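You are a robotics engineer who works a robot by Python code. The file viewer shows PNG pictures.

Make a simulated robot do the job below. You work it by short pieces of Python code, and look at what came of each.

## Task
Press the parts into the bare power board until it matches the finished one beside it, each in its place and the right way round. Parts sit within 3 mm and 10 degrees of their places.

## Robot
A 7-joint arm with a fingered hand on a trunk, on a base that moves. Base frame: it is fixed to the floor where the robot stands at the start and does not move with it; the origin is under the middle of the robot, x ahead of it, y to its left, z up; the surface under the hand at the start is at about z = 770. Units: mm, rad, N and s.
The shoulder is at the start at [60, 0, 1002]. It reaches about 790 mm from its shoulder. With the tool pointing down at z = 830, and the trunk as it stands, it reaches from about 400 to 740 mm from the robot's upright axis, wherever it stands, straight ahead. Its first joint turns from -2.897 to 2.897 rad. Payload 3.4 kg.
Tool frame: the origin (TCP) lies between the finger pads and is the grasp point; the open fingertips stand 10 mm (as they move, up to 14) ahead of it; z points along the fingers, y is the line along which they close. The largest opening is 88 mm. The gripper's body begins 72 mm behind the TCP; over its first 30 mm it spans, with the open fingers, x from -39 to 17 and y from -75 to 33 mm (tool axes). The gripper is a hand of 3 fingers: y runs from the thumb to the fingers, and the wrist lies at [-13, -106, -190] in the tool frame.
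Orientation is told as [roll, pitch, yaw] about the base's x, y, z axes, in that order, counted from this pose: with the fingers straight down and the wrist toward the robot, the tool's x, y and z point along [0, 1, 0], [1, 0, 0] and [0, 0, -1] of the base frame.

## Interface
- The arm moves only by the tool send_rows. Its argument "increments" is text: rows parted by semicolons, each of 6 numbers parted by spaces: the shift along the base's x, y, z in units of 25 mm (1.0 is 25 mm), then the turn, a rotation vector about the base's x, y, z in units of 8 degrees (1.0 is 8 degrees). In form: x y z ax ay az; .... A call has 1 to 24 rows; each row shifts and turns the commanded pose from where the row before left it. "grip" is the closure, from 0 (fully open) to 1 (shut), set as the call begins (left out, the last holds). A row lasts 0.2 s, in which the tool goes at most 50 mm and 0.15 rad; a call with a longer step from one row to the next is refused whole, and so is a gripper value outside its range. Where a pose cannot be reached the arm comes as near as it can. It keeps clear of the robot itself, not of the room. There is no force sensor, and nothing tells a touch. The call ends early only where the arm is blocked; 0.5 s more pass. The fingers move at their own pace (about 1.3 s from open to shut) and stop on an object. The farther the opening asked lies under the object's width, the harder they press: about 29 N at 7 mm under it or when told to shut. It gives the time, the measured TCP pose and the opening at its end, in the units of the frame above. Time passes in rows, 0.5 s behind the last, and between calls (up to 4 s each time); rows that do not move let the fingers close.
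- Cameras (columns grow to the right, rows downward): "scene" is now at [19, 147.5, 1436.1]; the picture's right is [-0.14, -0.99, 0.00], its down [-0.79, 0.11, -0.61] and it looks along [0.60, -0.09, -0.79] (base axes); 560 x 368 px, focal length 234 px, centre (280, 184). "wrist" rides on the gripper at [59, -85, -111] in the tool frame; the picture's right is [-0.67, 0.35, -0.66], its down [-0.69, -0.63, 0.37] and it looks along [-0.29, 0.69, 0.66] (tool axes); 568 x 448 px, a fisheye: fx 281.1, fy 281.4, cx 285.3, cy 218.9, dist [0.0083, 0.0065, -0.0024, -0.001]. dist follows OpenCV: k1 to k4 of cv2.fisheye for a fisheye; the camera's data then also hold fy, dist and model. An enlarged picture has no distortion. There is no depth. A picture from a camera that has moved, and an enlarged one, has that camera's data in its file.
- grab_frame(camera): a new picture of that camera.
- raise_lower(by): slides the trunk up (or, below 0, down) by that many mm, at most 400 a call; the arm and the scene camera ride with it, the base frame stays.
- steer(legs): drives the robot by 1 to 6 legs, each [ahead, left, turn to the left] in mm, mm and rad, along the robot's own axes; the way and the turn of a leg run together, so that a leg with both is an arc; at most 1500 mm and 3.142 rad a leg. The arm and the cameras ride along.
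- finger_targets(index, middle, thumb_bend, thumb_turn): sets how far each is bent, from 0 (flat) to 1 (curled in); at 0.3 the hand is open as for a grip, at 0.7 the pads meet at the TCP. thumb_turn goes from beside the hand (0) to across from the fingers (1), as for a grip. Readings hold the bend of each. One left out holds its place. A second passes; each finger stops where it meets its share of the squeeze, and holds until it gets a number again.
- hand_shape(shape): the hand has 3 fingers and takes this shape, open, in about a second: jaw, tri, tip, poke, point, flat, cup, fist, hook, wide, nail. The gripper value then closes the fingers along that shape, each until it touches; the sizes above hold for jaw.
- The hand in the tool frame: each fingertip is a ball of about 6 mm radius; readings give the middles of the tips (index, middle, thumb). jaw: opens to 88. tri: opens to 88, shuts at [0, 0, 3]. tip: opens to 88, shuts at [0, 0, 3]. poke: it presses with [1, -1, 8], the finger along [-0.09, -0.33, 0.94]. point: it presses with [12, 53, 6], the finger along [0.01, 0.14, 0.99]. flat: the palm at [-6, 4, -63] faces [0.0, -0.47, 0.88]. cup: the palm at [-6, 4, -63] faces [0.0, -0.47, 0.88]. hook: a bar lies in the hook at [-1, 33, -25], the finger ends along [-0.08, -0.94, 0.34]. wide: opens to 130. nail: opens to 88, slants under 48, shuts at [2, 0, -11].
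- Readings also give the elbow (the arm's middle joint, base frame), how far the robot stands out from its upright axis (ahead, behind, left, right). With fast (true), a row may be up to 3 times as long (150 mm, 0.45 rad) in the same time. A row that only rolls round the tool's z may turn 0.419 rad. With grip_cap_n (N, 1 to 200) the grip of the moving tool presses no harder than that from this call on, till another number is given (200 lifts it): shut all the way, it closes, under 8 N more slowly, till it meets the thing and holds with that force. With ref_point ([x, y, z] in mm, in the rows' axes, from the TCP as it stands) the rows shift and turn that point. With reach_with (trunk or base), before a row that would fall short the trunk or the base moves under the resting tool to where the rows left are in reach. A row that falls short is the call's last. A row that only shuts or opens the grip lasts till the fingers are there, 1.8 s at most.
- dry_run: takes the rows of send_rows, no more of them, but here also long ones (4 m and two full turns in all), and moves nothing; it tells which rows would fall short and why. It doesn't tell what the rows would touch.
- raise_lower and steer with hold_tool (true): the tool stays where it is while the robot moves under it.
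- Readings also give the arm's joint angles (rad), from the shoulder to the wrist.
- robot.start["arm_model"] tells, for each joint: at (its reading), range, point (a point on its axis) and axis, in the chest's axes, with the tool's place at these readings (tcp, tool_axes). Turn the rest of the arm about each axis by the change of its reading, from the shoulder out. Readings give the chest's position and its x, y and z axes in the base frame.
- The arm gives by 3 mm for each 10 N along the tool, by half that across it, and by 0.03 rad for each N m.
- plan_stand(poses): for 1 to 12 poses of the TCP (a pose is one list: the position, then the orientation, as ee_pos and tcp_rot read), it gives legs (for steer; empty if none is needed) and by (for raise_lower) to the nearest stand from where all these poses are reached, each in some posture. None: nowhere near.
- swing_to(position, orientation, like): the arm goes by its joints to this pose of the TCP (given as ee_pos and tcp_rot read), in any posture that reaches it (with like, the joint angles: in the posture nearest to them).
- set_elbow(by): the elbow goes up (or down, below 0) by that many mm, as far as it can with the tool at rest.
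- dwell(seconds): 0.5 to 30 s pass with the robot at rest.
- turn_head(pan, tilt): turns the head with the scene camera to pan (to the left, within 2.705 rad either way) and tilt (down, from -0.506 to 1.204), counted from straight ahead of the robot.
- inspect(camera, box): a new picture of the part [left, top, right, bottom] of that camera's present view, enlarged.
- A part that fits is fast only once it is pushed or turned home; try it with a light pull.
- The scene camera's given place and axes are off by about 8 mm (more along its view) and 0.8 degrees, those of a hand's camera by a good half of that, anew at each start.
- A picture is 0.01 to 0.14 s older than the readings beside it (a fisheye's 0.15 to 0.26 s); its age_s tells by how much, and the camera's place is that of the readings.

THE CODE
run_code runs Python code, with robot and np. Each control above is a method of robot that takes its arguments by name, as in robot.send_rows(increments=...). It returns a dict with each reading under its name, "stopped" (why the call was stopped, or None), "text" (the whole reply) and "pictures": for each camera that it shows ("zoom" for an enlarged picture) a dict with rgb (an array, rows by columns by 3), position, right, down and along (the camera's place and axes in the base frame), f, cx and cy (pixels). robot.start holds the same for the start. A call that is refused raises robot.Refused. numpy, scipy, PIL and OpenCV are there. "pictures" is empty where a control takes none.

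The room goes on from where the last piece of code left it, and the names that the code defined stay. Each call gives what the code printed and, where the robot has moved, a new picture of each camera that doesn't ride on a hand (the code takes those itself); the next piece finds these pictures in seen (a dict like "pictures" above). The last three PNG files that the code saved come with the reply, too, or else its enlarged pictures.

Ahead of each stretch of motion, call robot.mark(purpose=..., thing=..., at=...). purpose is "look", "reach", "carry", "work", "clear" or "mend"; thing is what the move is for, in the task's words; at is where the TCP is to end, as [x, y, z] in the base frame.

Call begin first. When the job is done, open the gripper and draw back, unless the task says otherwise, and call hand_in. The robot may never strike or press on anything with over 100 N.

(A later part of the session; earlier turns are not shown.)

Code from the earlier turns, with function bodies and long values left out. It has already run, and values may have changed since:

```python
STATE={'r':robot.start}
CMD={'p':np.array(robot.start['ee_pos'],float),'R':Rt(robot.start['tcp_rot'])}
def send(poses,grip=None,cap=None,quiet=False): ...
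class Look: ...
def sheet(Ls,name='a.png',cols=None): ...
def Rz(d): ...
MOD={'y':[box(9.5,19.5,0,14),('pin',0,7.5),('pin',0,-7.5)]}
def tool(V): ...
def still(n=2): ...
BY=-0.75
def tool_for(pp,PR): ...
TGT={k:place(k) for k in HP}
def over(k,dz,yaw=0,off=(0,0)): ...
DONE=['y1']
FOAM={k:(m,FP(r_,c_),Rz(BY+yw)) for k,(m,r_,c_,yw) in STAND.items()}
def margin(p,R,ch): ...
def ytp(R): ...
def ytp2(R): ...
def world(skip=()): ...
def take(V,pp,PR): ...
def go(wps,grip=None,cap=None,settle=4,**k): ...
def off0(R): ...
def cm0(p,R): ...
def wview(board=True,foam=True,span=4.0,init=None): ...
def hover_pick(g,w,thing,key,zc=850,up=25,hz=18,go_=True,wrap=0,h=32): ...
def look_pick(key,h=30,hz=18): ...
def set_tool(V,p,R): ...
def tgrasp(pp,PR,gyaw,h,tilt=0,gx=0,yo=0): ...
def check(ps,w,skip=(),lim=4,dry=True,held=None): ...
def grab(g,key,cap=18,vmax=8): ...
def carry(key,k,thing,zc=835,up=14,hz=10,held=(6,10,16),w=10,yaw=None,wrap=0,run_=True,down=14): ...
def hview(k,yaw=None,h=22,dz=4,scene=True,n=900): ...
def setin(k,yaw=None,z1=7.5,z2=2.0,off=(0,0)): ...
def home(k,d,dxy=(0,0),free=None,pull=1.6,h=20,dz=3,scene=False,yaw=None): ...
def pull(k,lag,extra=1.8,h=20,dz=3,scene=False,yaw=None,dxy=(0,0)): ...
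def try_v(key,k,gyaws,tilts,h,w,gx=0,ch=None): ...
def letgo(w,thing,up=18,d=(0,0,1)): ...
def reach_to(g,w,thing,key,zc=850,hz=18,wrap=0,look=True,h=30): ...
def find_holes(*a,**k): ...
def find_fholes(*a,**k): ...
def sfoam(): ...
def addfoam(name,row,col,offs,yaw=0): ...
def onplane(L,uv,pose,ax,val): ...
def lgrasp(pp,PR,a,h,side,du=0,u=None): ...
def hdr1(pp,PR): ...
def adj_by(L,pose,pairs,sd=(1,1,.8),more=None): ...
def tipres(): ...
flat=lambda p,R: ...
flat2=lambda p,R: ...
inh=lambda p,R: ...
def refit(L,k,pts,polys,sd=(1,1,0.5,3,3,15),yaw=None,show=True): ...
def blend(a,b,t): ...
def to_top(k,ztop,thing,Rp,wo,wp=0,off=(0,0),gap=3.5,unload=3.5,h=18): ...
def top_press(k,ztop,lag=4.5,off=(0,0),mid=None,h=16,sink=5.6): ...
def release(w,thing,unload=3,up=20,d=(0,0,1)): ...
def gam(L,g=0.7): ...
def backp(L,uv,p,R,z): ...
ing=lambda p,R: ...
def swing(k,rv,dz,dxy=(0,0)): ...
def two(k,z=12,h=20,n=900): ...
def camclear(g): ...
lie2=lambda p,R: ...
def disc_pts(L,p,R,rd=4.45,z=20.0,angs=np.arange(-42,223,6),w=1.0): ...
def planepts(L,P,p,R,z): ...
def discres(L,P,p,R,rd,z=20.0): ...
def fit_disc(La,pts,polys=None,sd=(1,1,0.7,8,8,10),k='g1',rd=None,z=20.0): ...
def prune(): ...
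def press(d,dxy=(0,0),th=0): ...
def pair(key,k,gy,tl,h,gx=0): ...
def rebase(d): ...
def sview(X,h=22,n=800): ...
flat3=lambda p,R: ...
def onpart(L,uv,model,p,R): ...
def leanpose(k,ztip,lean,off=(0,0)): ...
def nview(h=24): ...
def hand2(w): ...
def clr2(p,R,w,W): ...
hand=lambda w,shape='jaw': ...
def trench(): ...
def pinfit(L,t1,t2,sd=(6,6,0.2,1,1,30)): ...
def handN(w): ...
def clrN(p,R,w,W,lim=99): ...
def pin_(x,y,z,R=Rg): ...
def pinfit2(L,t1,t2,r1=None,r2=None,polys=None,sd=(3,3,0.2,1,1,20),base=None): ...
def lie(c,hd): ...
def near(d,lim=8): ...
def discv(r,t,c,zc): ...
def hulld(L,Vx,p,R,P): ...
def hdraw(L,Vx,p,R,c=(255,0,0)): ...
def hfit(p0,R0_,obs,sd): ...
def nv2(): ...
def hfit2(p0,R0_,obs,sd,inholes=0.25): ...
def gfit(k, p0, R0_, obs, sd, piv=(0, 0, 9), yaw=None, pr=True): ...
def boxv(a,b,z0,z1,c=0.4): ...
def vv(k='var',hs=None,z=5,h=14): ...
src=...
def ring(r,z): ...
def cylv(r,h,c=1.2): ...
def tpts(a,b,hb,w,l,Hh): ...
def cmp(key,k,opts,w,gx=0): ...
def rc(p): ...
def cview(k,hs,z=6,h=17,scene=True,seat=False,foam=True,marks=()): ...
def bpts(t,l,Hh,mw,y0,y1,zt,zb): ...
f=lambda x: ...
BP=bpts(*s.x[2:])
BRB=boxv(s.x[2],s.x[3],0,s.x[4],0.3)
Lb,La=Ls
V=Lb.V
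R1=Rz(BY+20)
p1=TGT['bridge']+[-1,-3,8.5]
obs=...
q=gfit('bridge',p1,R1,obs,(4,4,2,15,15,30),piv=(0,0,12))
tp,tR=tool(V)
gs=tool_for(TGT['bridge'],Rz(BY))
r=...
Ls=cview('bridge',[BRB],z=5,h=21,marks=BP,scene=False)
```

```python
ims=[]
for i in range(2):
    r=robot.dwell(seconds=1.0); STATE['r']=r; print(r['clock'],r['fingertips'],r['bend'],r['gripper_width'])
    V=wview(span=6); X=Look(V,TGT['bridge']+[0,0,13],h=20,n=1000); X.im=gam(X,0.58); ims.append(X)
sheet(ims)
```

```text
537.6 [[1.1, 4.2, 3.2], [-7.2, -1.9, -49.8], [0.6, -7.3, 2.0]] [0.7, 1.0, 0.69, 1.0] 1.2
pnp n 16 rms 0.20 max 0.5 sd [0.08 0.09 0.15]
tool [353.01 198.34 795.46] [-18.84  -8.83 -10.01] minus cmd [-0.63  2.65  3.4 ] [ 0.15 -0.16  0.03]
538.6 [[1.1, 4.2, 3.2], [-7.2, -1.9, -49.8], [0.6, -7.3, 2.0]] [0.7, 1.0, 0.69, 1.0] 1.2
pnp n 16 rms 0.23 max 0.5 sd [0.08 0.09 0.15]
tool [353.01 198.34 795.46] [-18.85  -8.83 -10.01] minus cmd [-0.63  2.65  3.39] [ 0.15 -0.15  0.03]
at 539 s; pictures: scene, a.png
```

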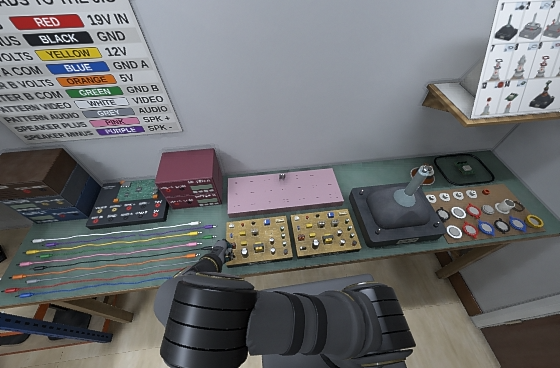

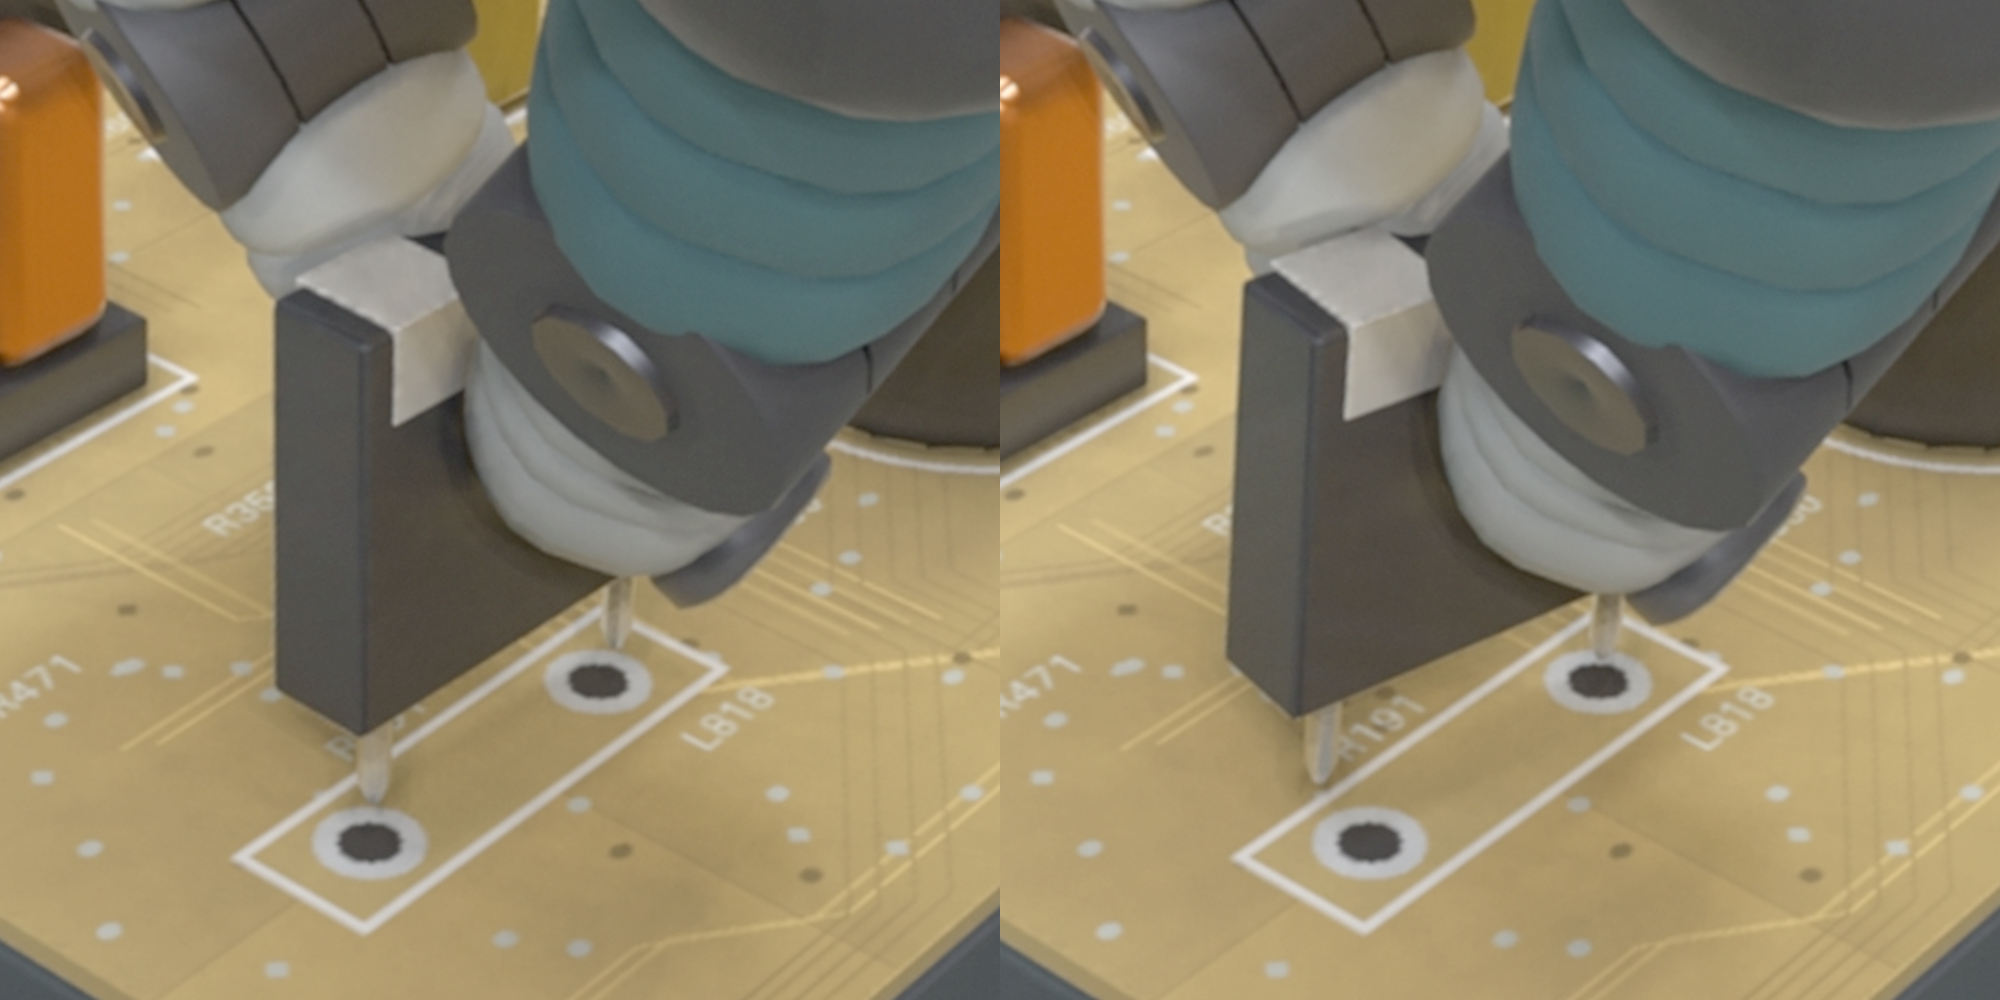

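```python
ims=[]
r=send(still(3),cap=6); print(r['fingertips'])
V=wview(span=6); X=Look(V,TGT['bridge']+[0,0,13],h=20,n=660); X.im=gam(X,0.58); ims.append(X)
for i in range(2):
    r=robot.dwell(seconds=1.0); STATE['r']=r; print(r['clock'],r['fingertips'],r['bend'],r['gripper_width'])
    V=wview(span=6); X=Look(V,TGT['bridge']+[0,0,13],h=20,n=660); X.im=gam(X,0.58); ims.append(X)
sheet(ims)
```

```text
t 539.3 pos [355.3 195.9 793.4] rpy [-18.91  -8.71 -10.14] w 0.7 err [1.67 0.21 1.34] [ 0.11 -0.03 -0.12] stopped None
[[1.4, 4.6, 5.0], [-7.2, -1.9, -49.8], [0.6, -7.3, 2.0]]
pnp n 17 rms 0.40 max 2.2 sd [0.08 0.09 0.15]
tool [353.   198.36 795.47] [-18.85  -8.83 -10.01] minus cmd [-0.64  2.66  3.4 ] [ 0.15 -0.15  0.03]
540.3 [[1.4, 4.9, 2.9], [-7.2, -1.9, -49.8], [0.3, -8.1, 2.6]] [0.7, 1.0, 0.68, 1.0] 2.0
pnp n 16 rms 0.21 max 0.5 sd [0.08 0.09 0.15]
tool [353.   198.36 795.46] [-18.85  -8.83 -10.01] minus cmd [-0.63  2.67  3.39] [ 0.15 -0.16  0.03]
541.3 [[1.4, 4.9, 2.9], [-7.2, -1.9, -49.8], [0.3, -8.1, 2.6]] [0.7, 1.0, 0.68, 1.0] 2.0
pnp n 17 rms 0.34 max 1.7 sd [0.08 0.09 0.15]
tool [353.01 198.35 795.45] [-18.85  -8.83 -10.01] minus cmd [-0.63  2.65  3.39] [ 0.15 -0.16  0.03]
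at 541 s; pictures: scene, a.png
```

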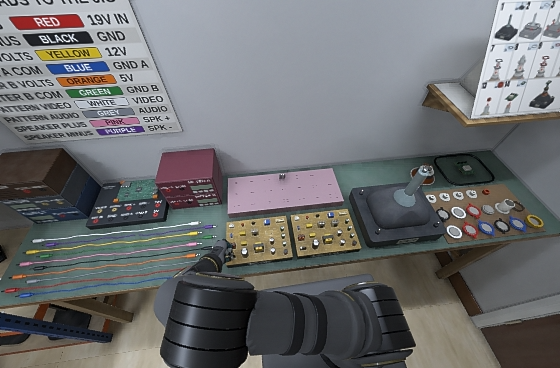

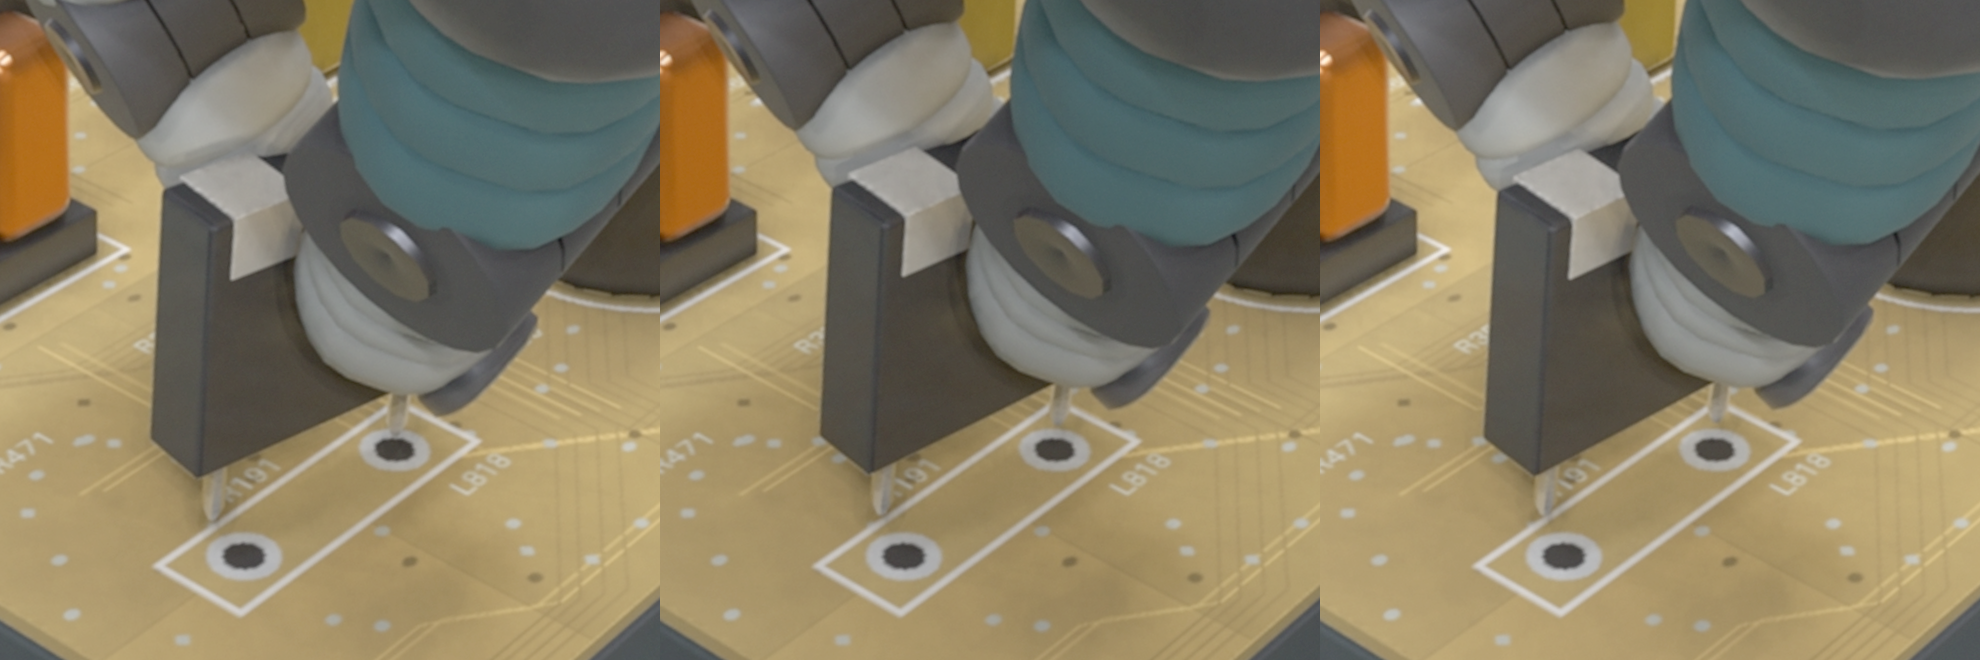

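```python
Lb=Look(V,TGT['bridge']+[0,0,12],h=17,n=1000); Lb.im=gam(Lb,0.58)
La=sview(TGT['bridge']+[0,0,16],20,1000); La.im=gam(La,0.58); sheet([Lb,La])
```

```text
pnp n 43 rms 0.28 max 1.1 sd [0.66 0.8  0.21]
at 541 s; pictures: a.png
```

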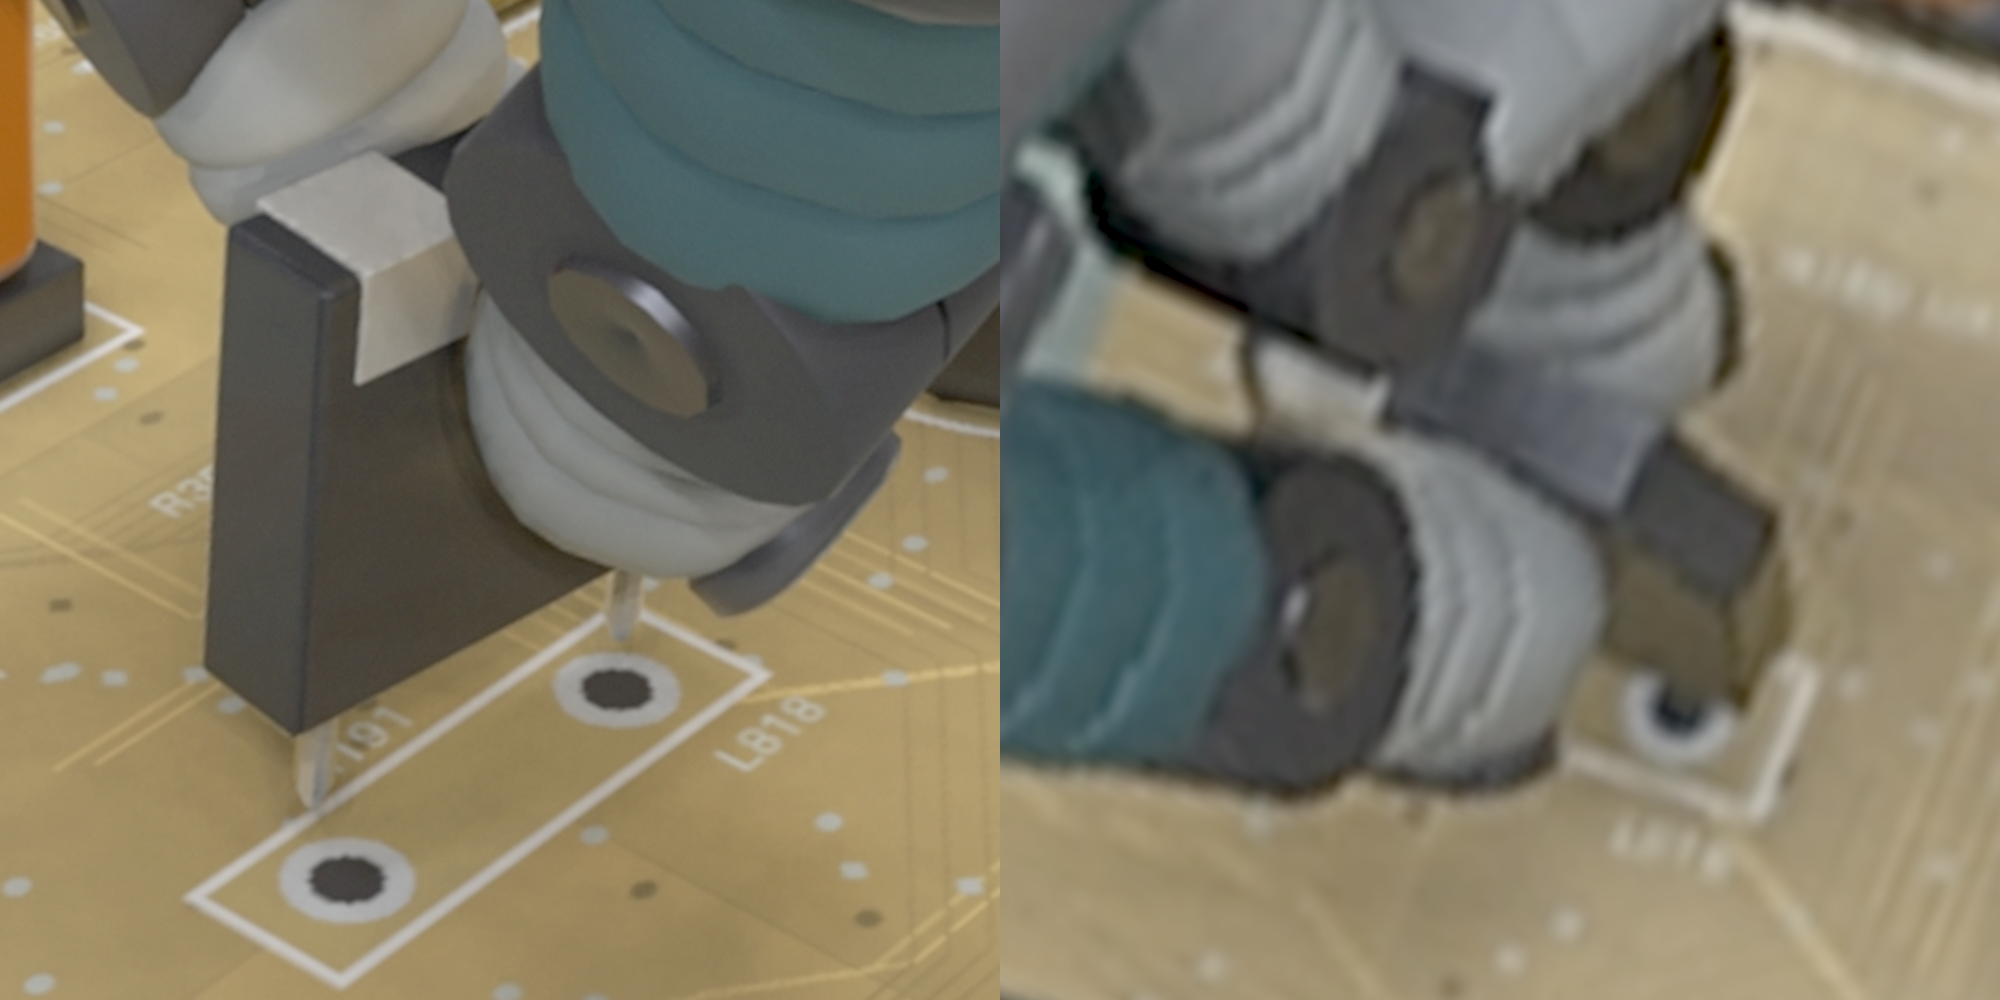

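```python
obs=[(Lb,3,[(BP[0],(230,229)),(BP[1],(323,297)),(BP[2],(205,667)),(BP[3],(297,738)),(BP[5],(256,203)),(BP[6],(375,151)),(BP[8],(361,273)),(BP[9],(356,385)),((0,7.5,-6),(312,808)),((0,-7.5,-6),(620,641))],[],[(BP[3],BP[4],[(450,656),(600,573)])]),
     (La,8,[(BP[4],(745,712)),(BP[7],(378,422))],[],[])]
q=gfit('bridge',TGT['bridge']+[0.5,0,8.5],Rz(BY-8),obs,(3,3,2,15,15,30),piv=(0,0,12)); take(V,*q)
gs=tool_for(TGT['bridge'],Rz(BY)); print(ytp2(gs[1]),near(clr2(*gs,0,world()),12),near(clr2(*gs,9,world()),12))
r=go([over('bridge',7.6,-1.5)],vmax=3,wmax=0.06); print(r['fingertips'])
Ls=cview('bridge',[BRB],z=5,h=19,marks=BP)
```

```text
[-1.4 -0.7  0.6 -0.4 -0.1  0.7 -0.1  0.4  0.3  0.7  1.1  0.5  0.2 -0.1 -0.7 -0.3  0.6 -0.9 -0.8 -0.8  0.1  0.7 -0.7  0.6  0.5 -0.7 -0.1 -0.1 -0.4 -0.  -0.2  0.1] sd [0.15 0.18 0.16 0.2  0.23 0.37]
x [-0.19 -0.41 -0.77 -0.62 -3.22  1.7 ] base [ 0.98 -0.53  7.75] tips [ 1.32 -0.59  1.76] rot [-0.4  -3.26 -6.3 ]
in hand [ 5.1  -1.72 14.8 ]
[ -3.71  -5.55 -18.84] {'board': 5.8, 'Bchoke': 6.3} {'board': 5.4, 'Bchoke': 4.1}
t 543.2 pos [354.8 196.4 793.9] rpy [-18.91  -5.5   -5.56] w 1.7 err [1.26 0.32 1.97] [ 0.09 -0.1  -0.33] stopped None
[[1.4, 4.9, 2.9], [-7.2, -1.9, -49.8], [0.2, -7.8, 1.6]]
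pnp n 17 rms 0.20 max 0.5 sd [0.05 0.05 0.08]
tool [352.57 198.71 795.82] [-18.99  -5.62  -5.41] minus cmd [-0.97  2.63  3.89] [ 0.   -0.21 -0.19]
part-target [-0.33 -0.07  8.1 ] tips [-0.32 -0.08  2.1 ] rot [-0.15 -0.06 -1.72]
pnp n 43 rms 0.24 max 0.8 sd [0.66 0.8  0.21]
at 543 s; pictures: scene, a.png
```

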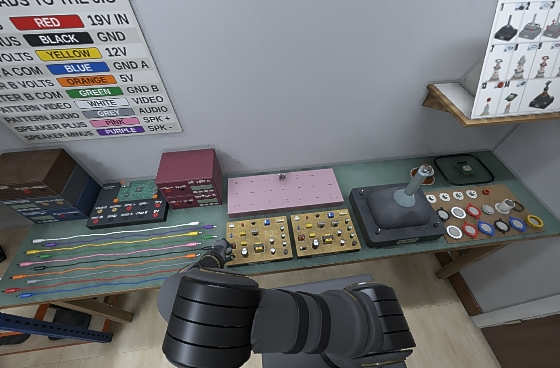

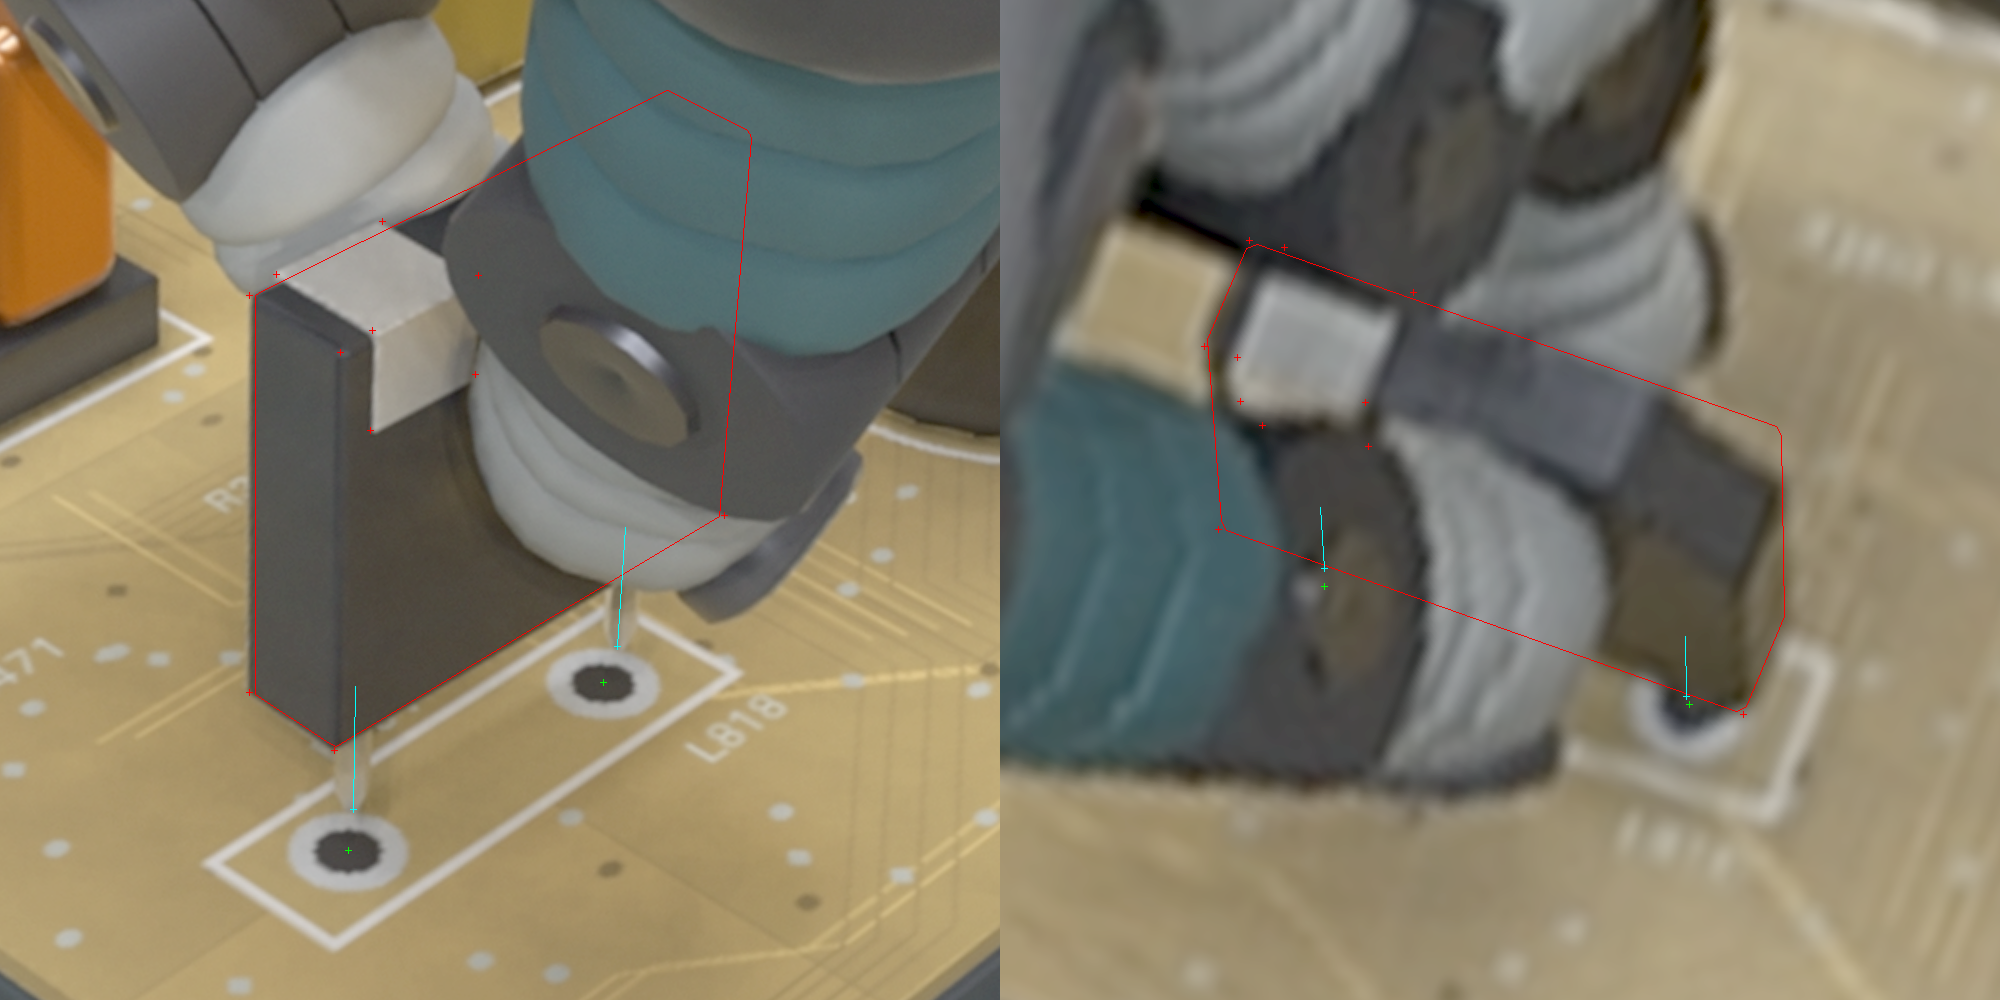

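```python
robot.mark(purpose='work',thing='bridge rectifier',at=list(tool_for(TGT['bridge'],Rz(BY))[0]))
setin('bridge',yaw=-0.3,z1=6.8,z2=3.2,off=(-0.05,0.1))
Ls=cview('bridge',[BRB],z=8,h=19,seat=True)
```

```text
t 545.3 pos [356.5 198.1 789.8] rpy [-18.96  -5.04  -4.07] w 1.2 err [2.66 1.89 2.77] [-0.09  0.3  -0.26] stopped None
[[0.9, 5.8, 4.8], [-7.2, -1.9, -49.8], [0.2, -7.8, 1.6]]
pnp n 16 rms 0.25 max 0.9 sd [0.05 0.05 0.09]
tool [353.13 198.87 791.9 ] [-19.   -5.2  -3.9] minus cmd [-0.71  2.66  4.87] [-0.13  0.15 -0.1 ]
part-target [0.11 0.09 4.18] tips [ 0.08  0.08 -1.82] rot [-0.13  0.36 -0.21]
pnp n 43 rms 0.24 max 0.8 sd [0.66 0.8  0.21]
at 545 s; pictures: scene, a.png
```

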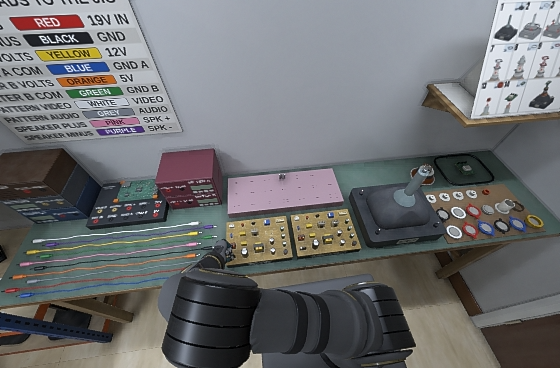

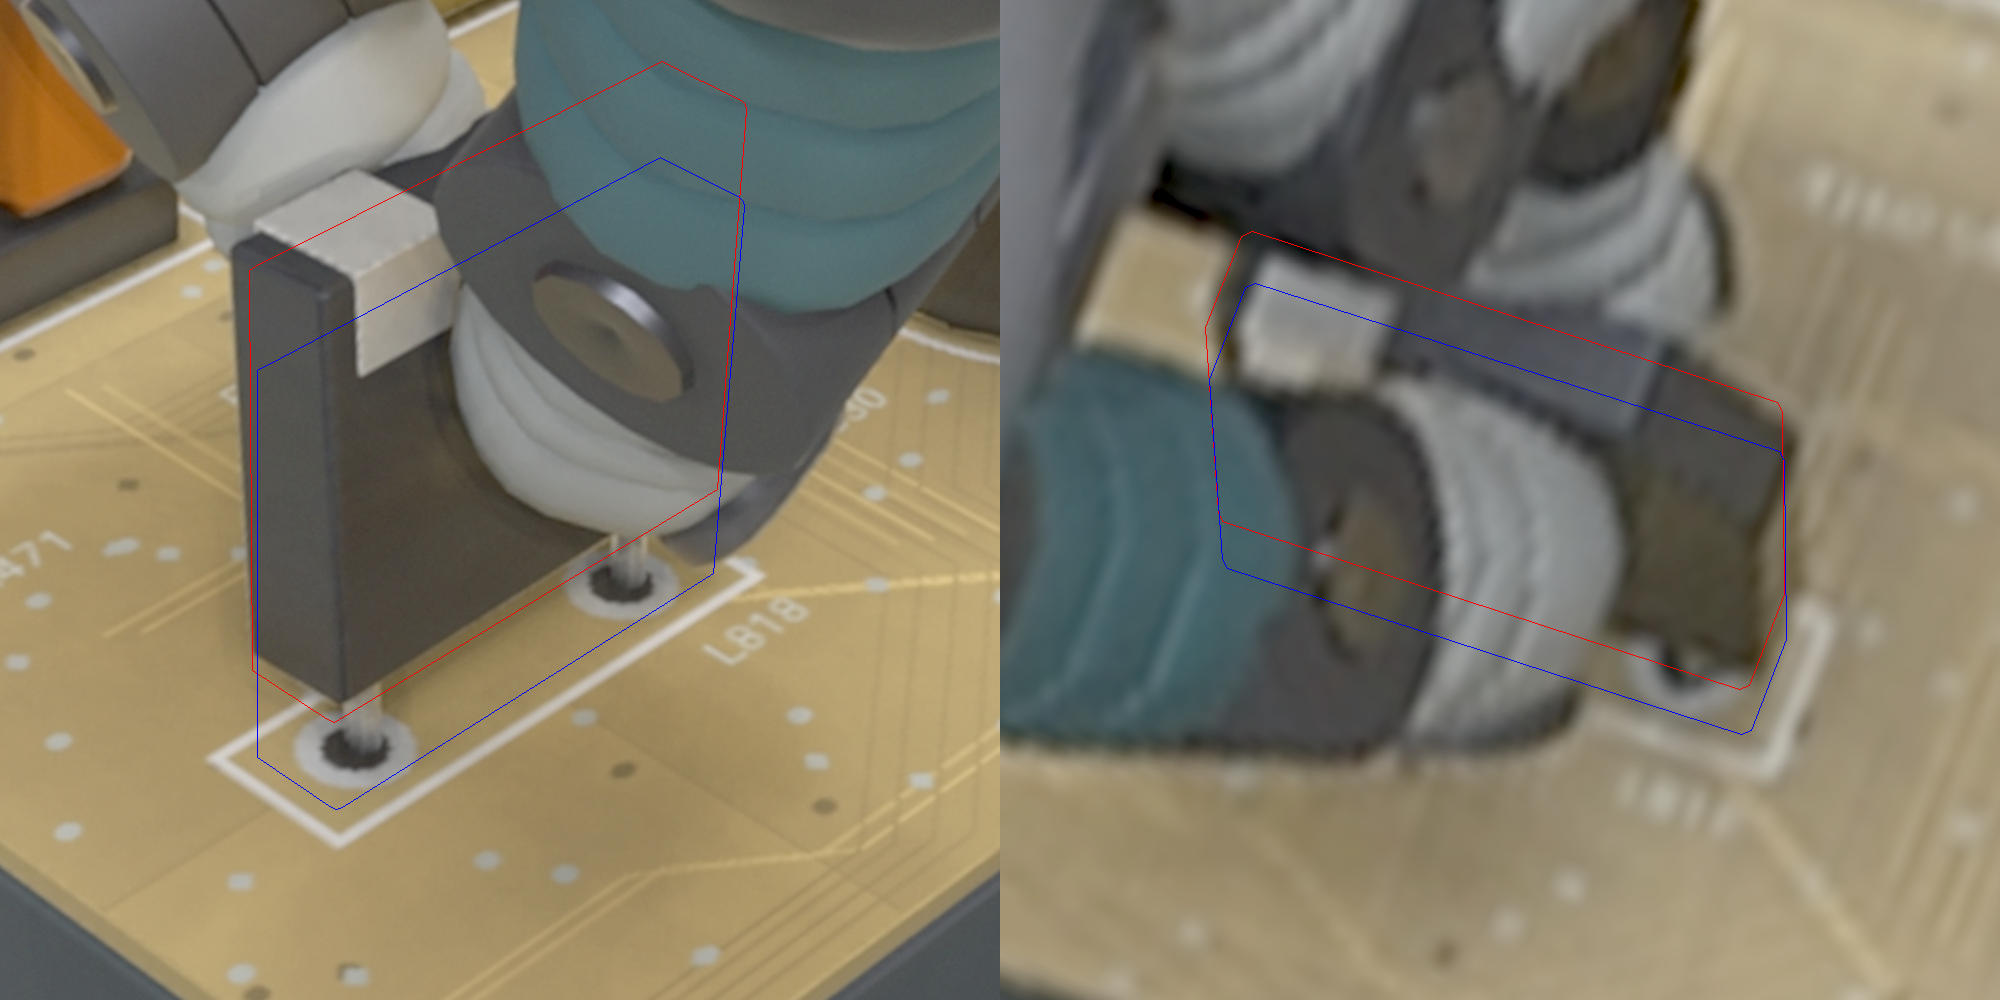

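```python
r=go([(CMD['p']+[-1.0,0.1,-6.0],CMD['R'])],vmax=1.8,cap=13); print(r['fingertips'])
Ls=cview('bridge',[BRB],z=8,h=19,seat=True)
```

```text
t 547.2 pos [355.  196.7 785. ] rpy [-19.08  -5.16  -4.13] w 2.3 err [2.16 0.39 3.97] [-0.21  0.2  -0.33] stopped None
[[2.9, 4.6, 2.7], [-7.2, -1.9, -49.8], [0.7, -6.2, 2.2]]
pnp n 12 rms 0.30 max 0.7 sd [0.19 0.21 0.19]
tool [352.51 198.28 786.68] [-19.06  -5.29  -3.96] minus cmd [-0.33  1.96  5.64] [-0.19  0.06 -0.16]
part-target [-0.48 -0.52 -1.04] tips [-0.51 -0.54 -7.04] rot [-0.2   0.27 -0.27]
pnp n 43 rms 0.24 max 0.8 sd [0.65 0.8  0.21]
at 547 s; pictures: scene, a.png
```

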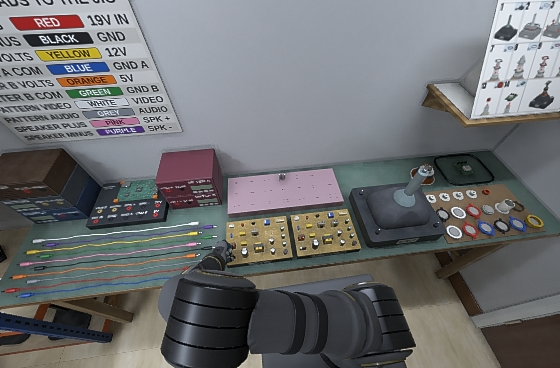

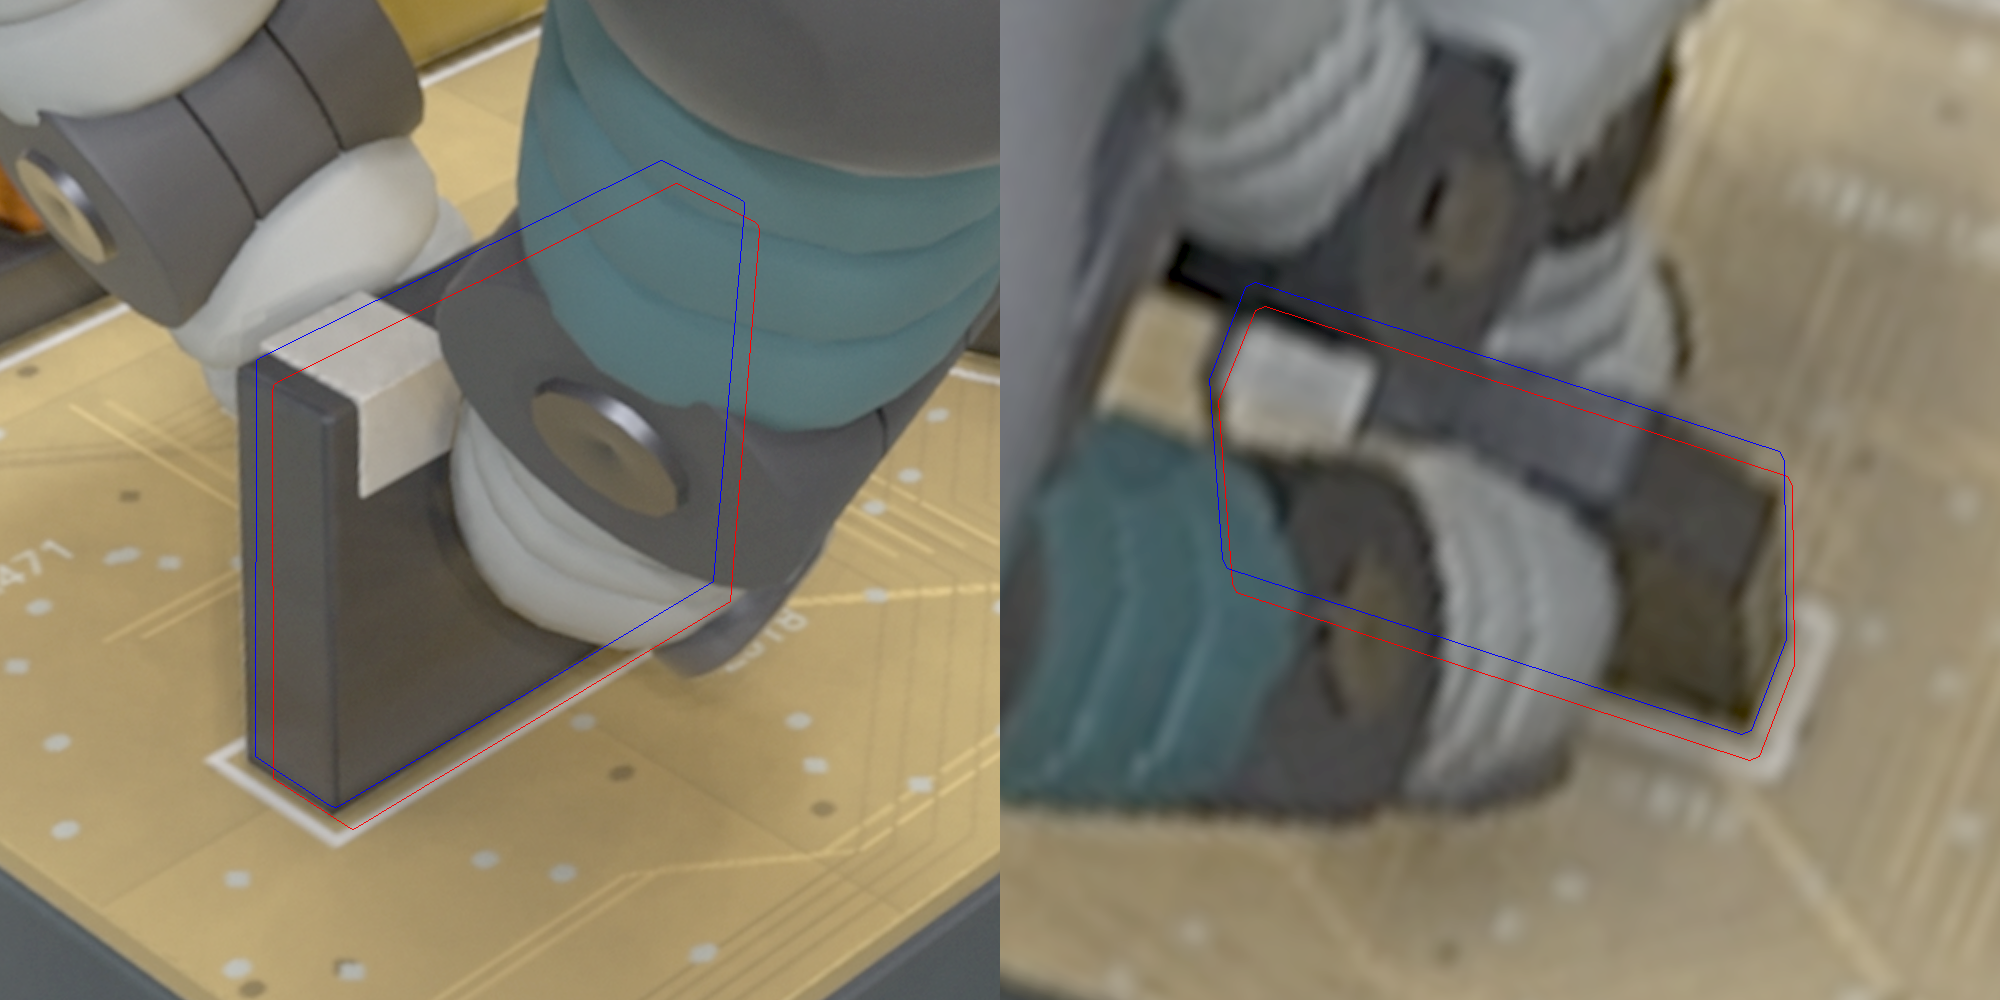

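```python
r=go([(CMD['p']+[0.1,-0.6,-1.9],CMD['R'])],vmax=1.8,cap=16,settle=3); print(r['fingertips'])
Ls=cview('bridge',[BRB],z=8,h=19,seat=True)
```

```text
t 548.5 pos [356.3 197.5 784. ] rpy [-19.08  -5.16  -4.01] w 1.1 err [3.36 1.79 4.87] [-0.21  0.2  -0.21] stopped None
[[0.7, 4.8, 2.5], [-7.2, -1.9, -49.8], [0.1, -5.9, 1.5]]
pnp n 14 rms 0.58 max 2.3 sd [0.2  0.21 0.18]
tool [352.92 198.7  785.79] [-19.02  -5.3   -3.89] minus cmd [-0.02  2.99  6.66] [-0.16  0.05 -0.09]
part-target [-0.07 -0.09 -1.93] tips [-0.1  -0.1  -7.93] rot [-0.16  0.26 -0.19]
pnp n 43 rms 0.24 max 0.8 sd [0.66 0.8  0.21]
at 549 s; pictures: scene, a.png
```

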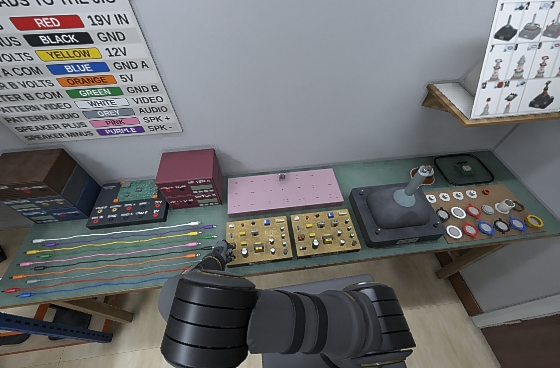

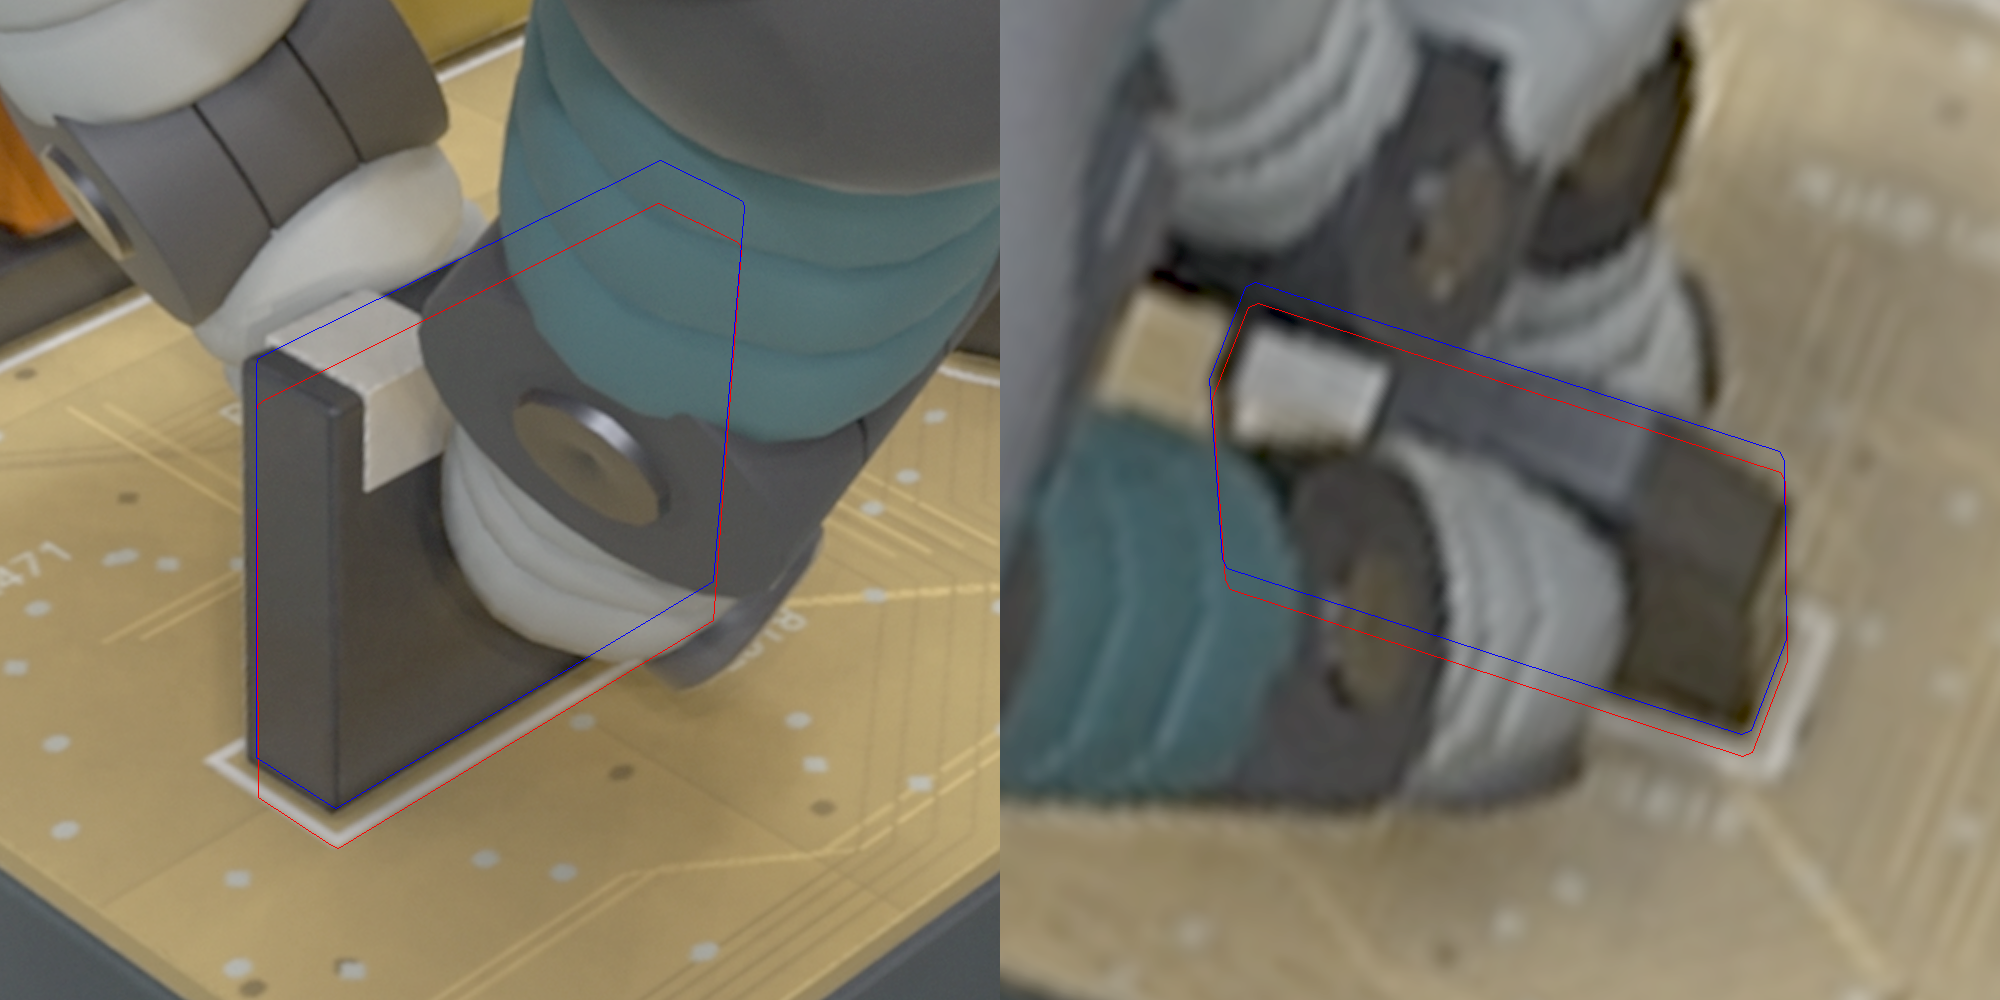

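```python
Lb,La=Ls
obs=[(Lb,3,[(BP[0],(244,364)),(BP[1],(332,414)),(BP[2],(248,763)),(BP[3],(336,813)),(BP[5],(267,343)),(BP[6],(368,288)),(BP[8],(362,392)),(BP[9],(365,492))],[],[(BP[3],BP[4],[(450,741),(565,668)])]),
     (La,8,[(BP[4],(747,730)),(BP[6],(390,365))],[],[])]
q=gfit('bridge',TGT['bridge'],Rz(BY),obs,(0.3,0.3,2,5,5,2),piv=(0,0,0))
DONE.append('bridge'); prune()
addfoam('bri',*rc((656.1,-70.4)),[(0,7.5),(0,-7.5)],90)
print(FOAM['hs'],MOD['hs'])
for gx in (4,3):
    cmp('hs','hs2',[(-90,21,-20),(-90,23,-20),(-90,23,-12)],24,gx=gx)
for k,s in src:
    if "'hs1'" in s and len(s)<1800 and 'def ' not in s: print('---',k); print(s)
```

```text
[-1.1 -0.4  0.6  0.8  0.4 -1.3 -0.   0.7 -0.  -0.4  0.8  0.   0.9  0.6 -0.1  0.5  0.3  0.1 -0.6  0.1  1.1 -5.6 -0.5  1.1  0.2 -0.1  0.1  0.4] sd [0.14 0.14 0.17 0.38 0.33 0.52]
x [-0.14  0.32  0.35 -0.7   0.68  0.83] base [-0.14  0.32  0.35] tips [-0.21  0.25 -5.65] rot [-0.7   0.68  0.83]
(2, 4) 0.02
('hs', array([656.98,  -8.39, 776.89]), array([[-1.  , -0.01,  0.  ],
       [ 0.01, -1.  ,  0.  ],
       [ 0.  ,  0.  ,  1.  ]])) [('box', 11.5, 24, 0, 28, 4.25, 0), ('box', 4.5, 10, 4, 20, -3.75, 0), ('pin', 0, 9), ('pin', 0, -9)]
-90 21 -20 pick [ 89.   0. -20.] 0 0.9 {} 
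   place [-91.   0. -20.] 0 0.71 {'Bhs1': 6.9} {'Bhs1': 3.8} {}
-90 23 -20 pick [ 89.   0. -20.] 0 0.9 {} 
   place [-91.   0. -20.] 0 0.71 {'Bhs1': 7.9} {'Bhs1': 4.9} {}
-90 23 -12 pick [ 89.   0. -12.] 0 0.79 {} 
   place [-91.   0. -12.] 0 0.81 {'Bhs1': 8.1} {'Bhs1': 5.2} {}
-90 21 -20 pick [ 89.   0. -20.] 0 0.89 {} 
   place [-91.   0. -20.] 0 0.71 {'Bhs1': 6.9} {'Bhs1': 3.8} {}
-90 23 -20 pick [ 89.   0. -20.] 0 0.9 {} 
   place [-91.   0. -20.] 0 0.71 {'Bhs1': 7.9} {'Bhs1': 4.9} {}
-90 23 -12 pick [ 89.   0. -12.] 0 0.79 {} 
   place [-91.   0. -12.] 0 0.81 {'Bhs1': 8.1} {'Bhs1': 5.2} {}
--- code64

MOD['hs']=[box(11.5,24,0,28,4.25,0),box(4.5,10,4,20,-3.75,0)]+P2(9)
robot.mark(purpose='carry',thing='heat sink',at=list(g[0]))
r=run(ps); print(r['joint angles'],r['fingertips'],r['chest position'])
del FOAM['hsL']
L=bview('hs1',MOD['hs'],h=26,dz=6,n=900)
pp,PR=part(L.V); LS=sview(pp+[0,0,10],28,900); outline(LS,MOD['hs'],pp,PR); sheet([L,LS])

--- code66

r=robot.dwell(seconds=1.0); rep(r); print(r['fingertips'],r['bend'])
L=bview('hs1',MOD['hs'],h=20,dz=3,n=900)
pp,PR=part(L.V); LS=sview(pp+[0,0,10],28,900); outline(LS,MOD['hs'],pp,PR); sheet([L,LS])
at 549 s; pictures: none, as the robot has not moved
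```

```python
release(10,'bridge rectifier',unload=3.6,up=16)
g=tgrasp(*FOAM['hs'][1:],-90,22,-18,3.2)
L=reach_to(g,34,'heat sink','hs',zc=850,hz=16,h=32)
```

```text
at grasp {}
15 rows; near: {}
every row is in reach
t 555.0 pos [655.1  -9.6 816. ] rpy [-18.11  -0.17  89.38] w 33.1 err [1.26 0.18 1.17] [ 0.17 -0.11  0.13] stopped None
pnp n 35 rms 0.88 max 3.6 sd [0.03 0.03 0.02]
tool [653.87  -6.3  818.4 ] [-18.05  -0.19  89.52] minus cmd [0.02 3.48 3.57] [ 0.19 -0.05  0.27]
at 555 s; pictures: scene, a.png
```

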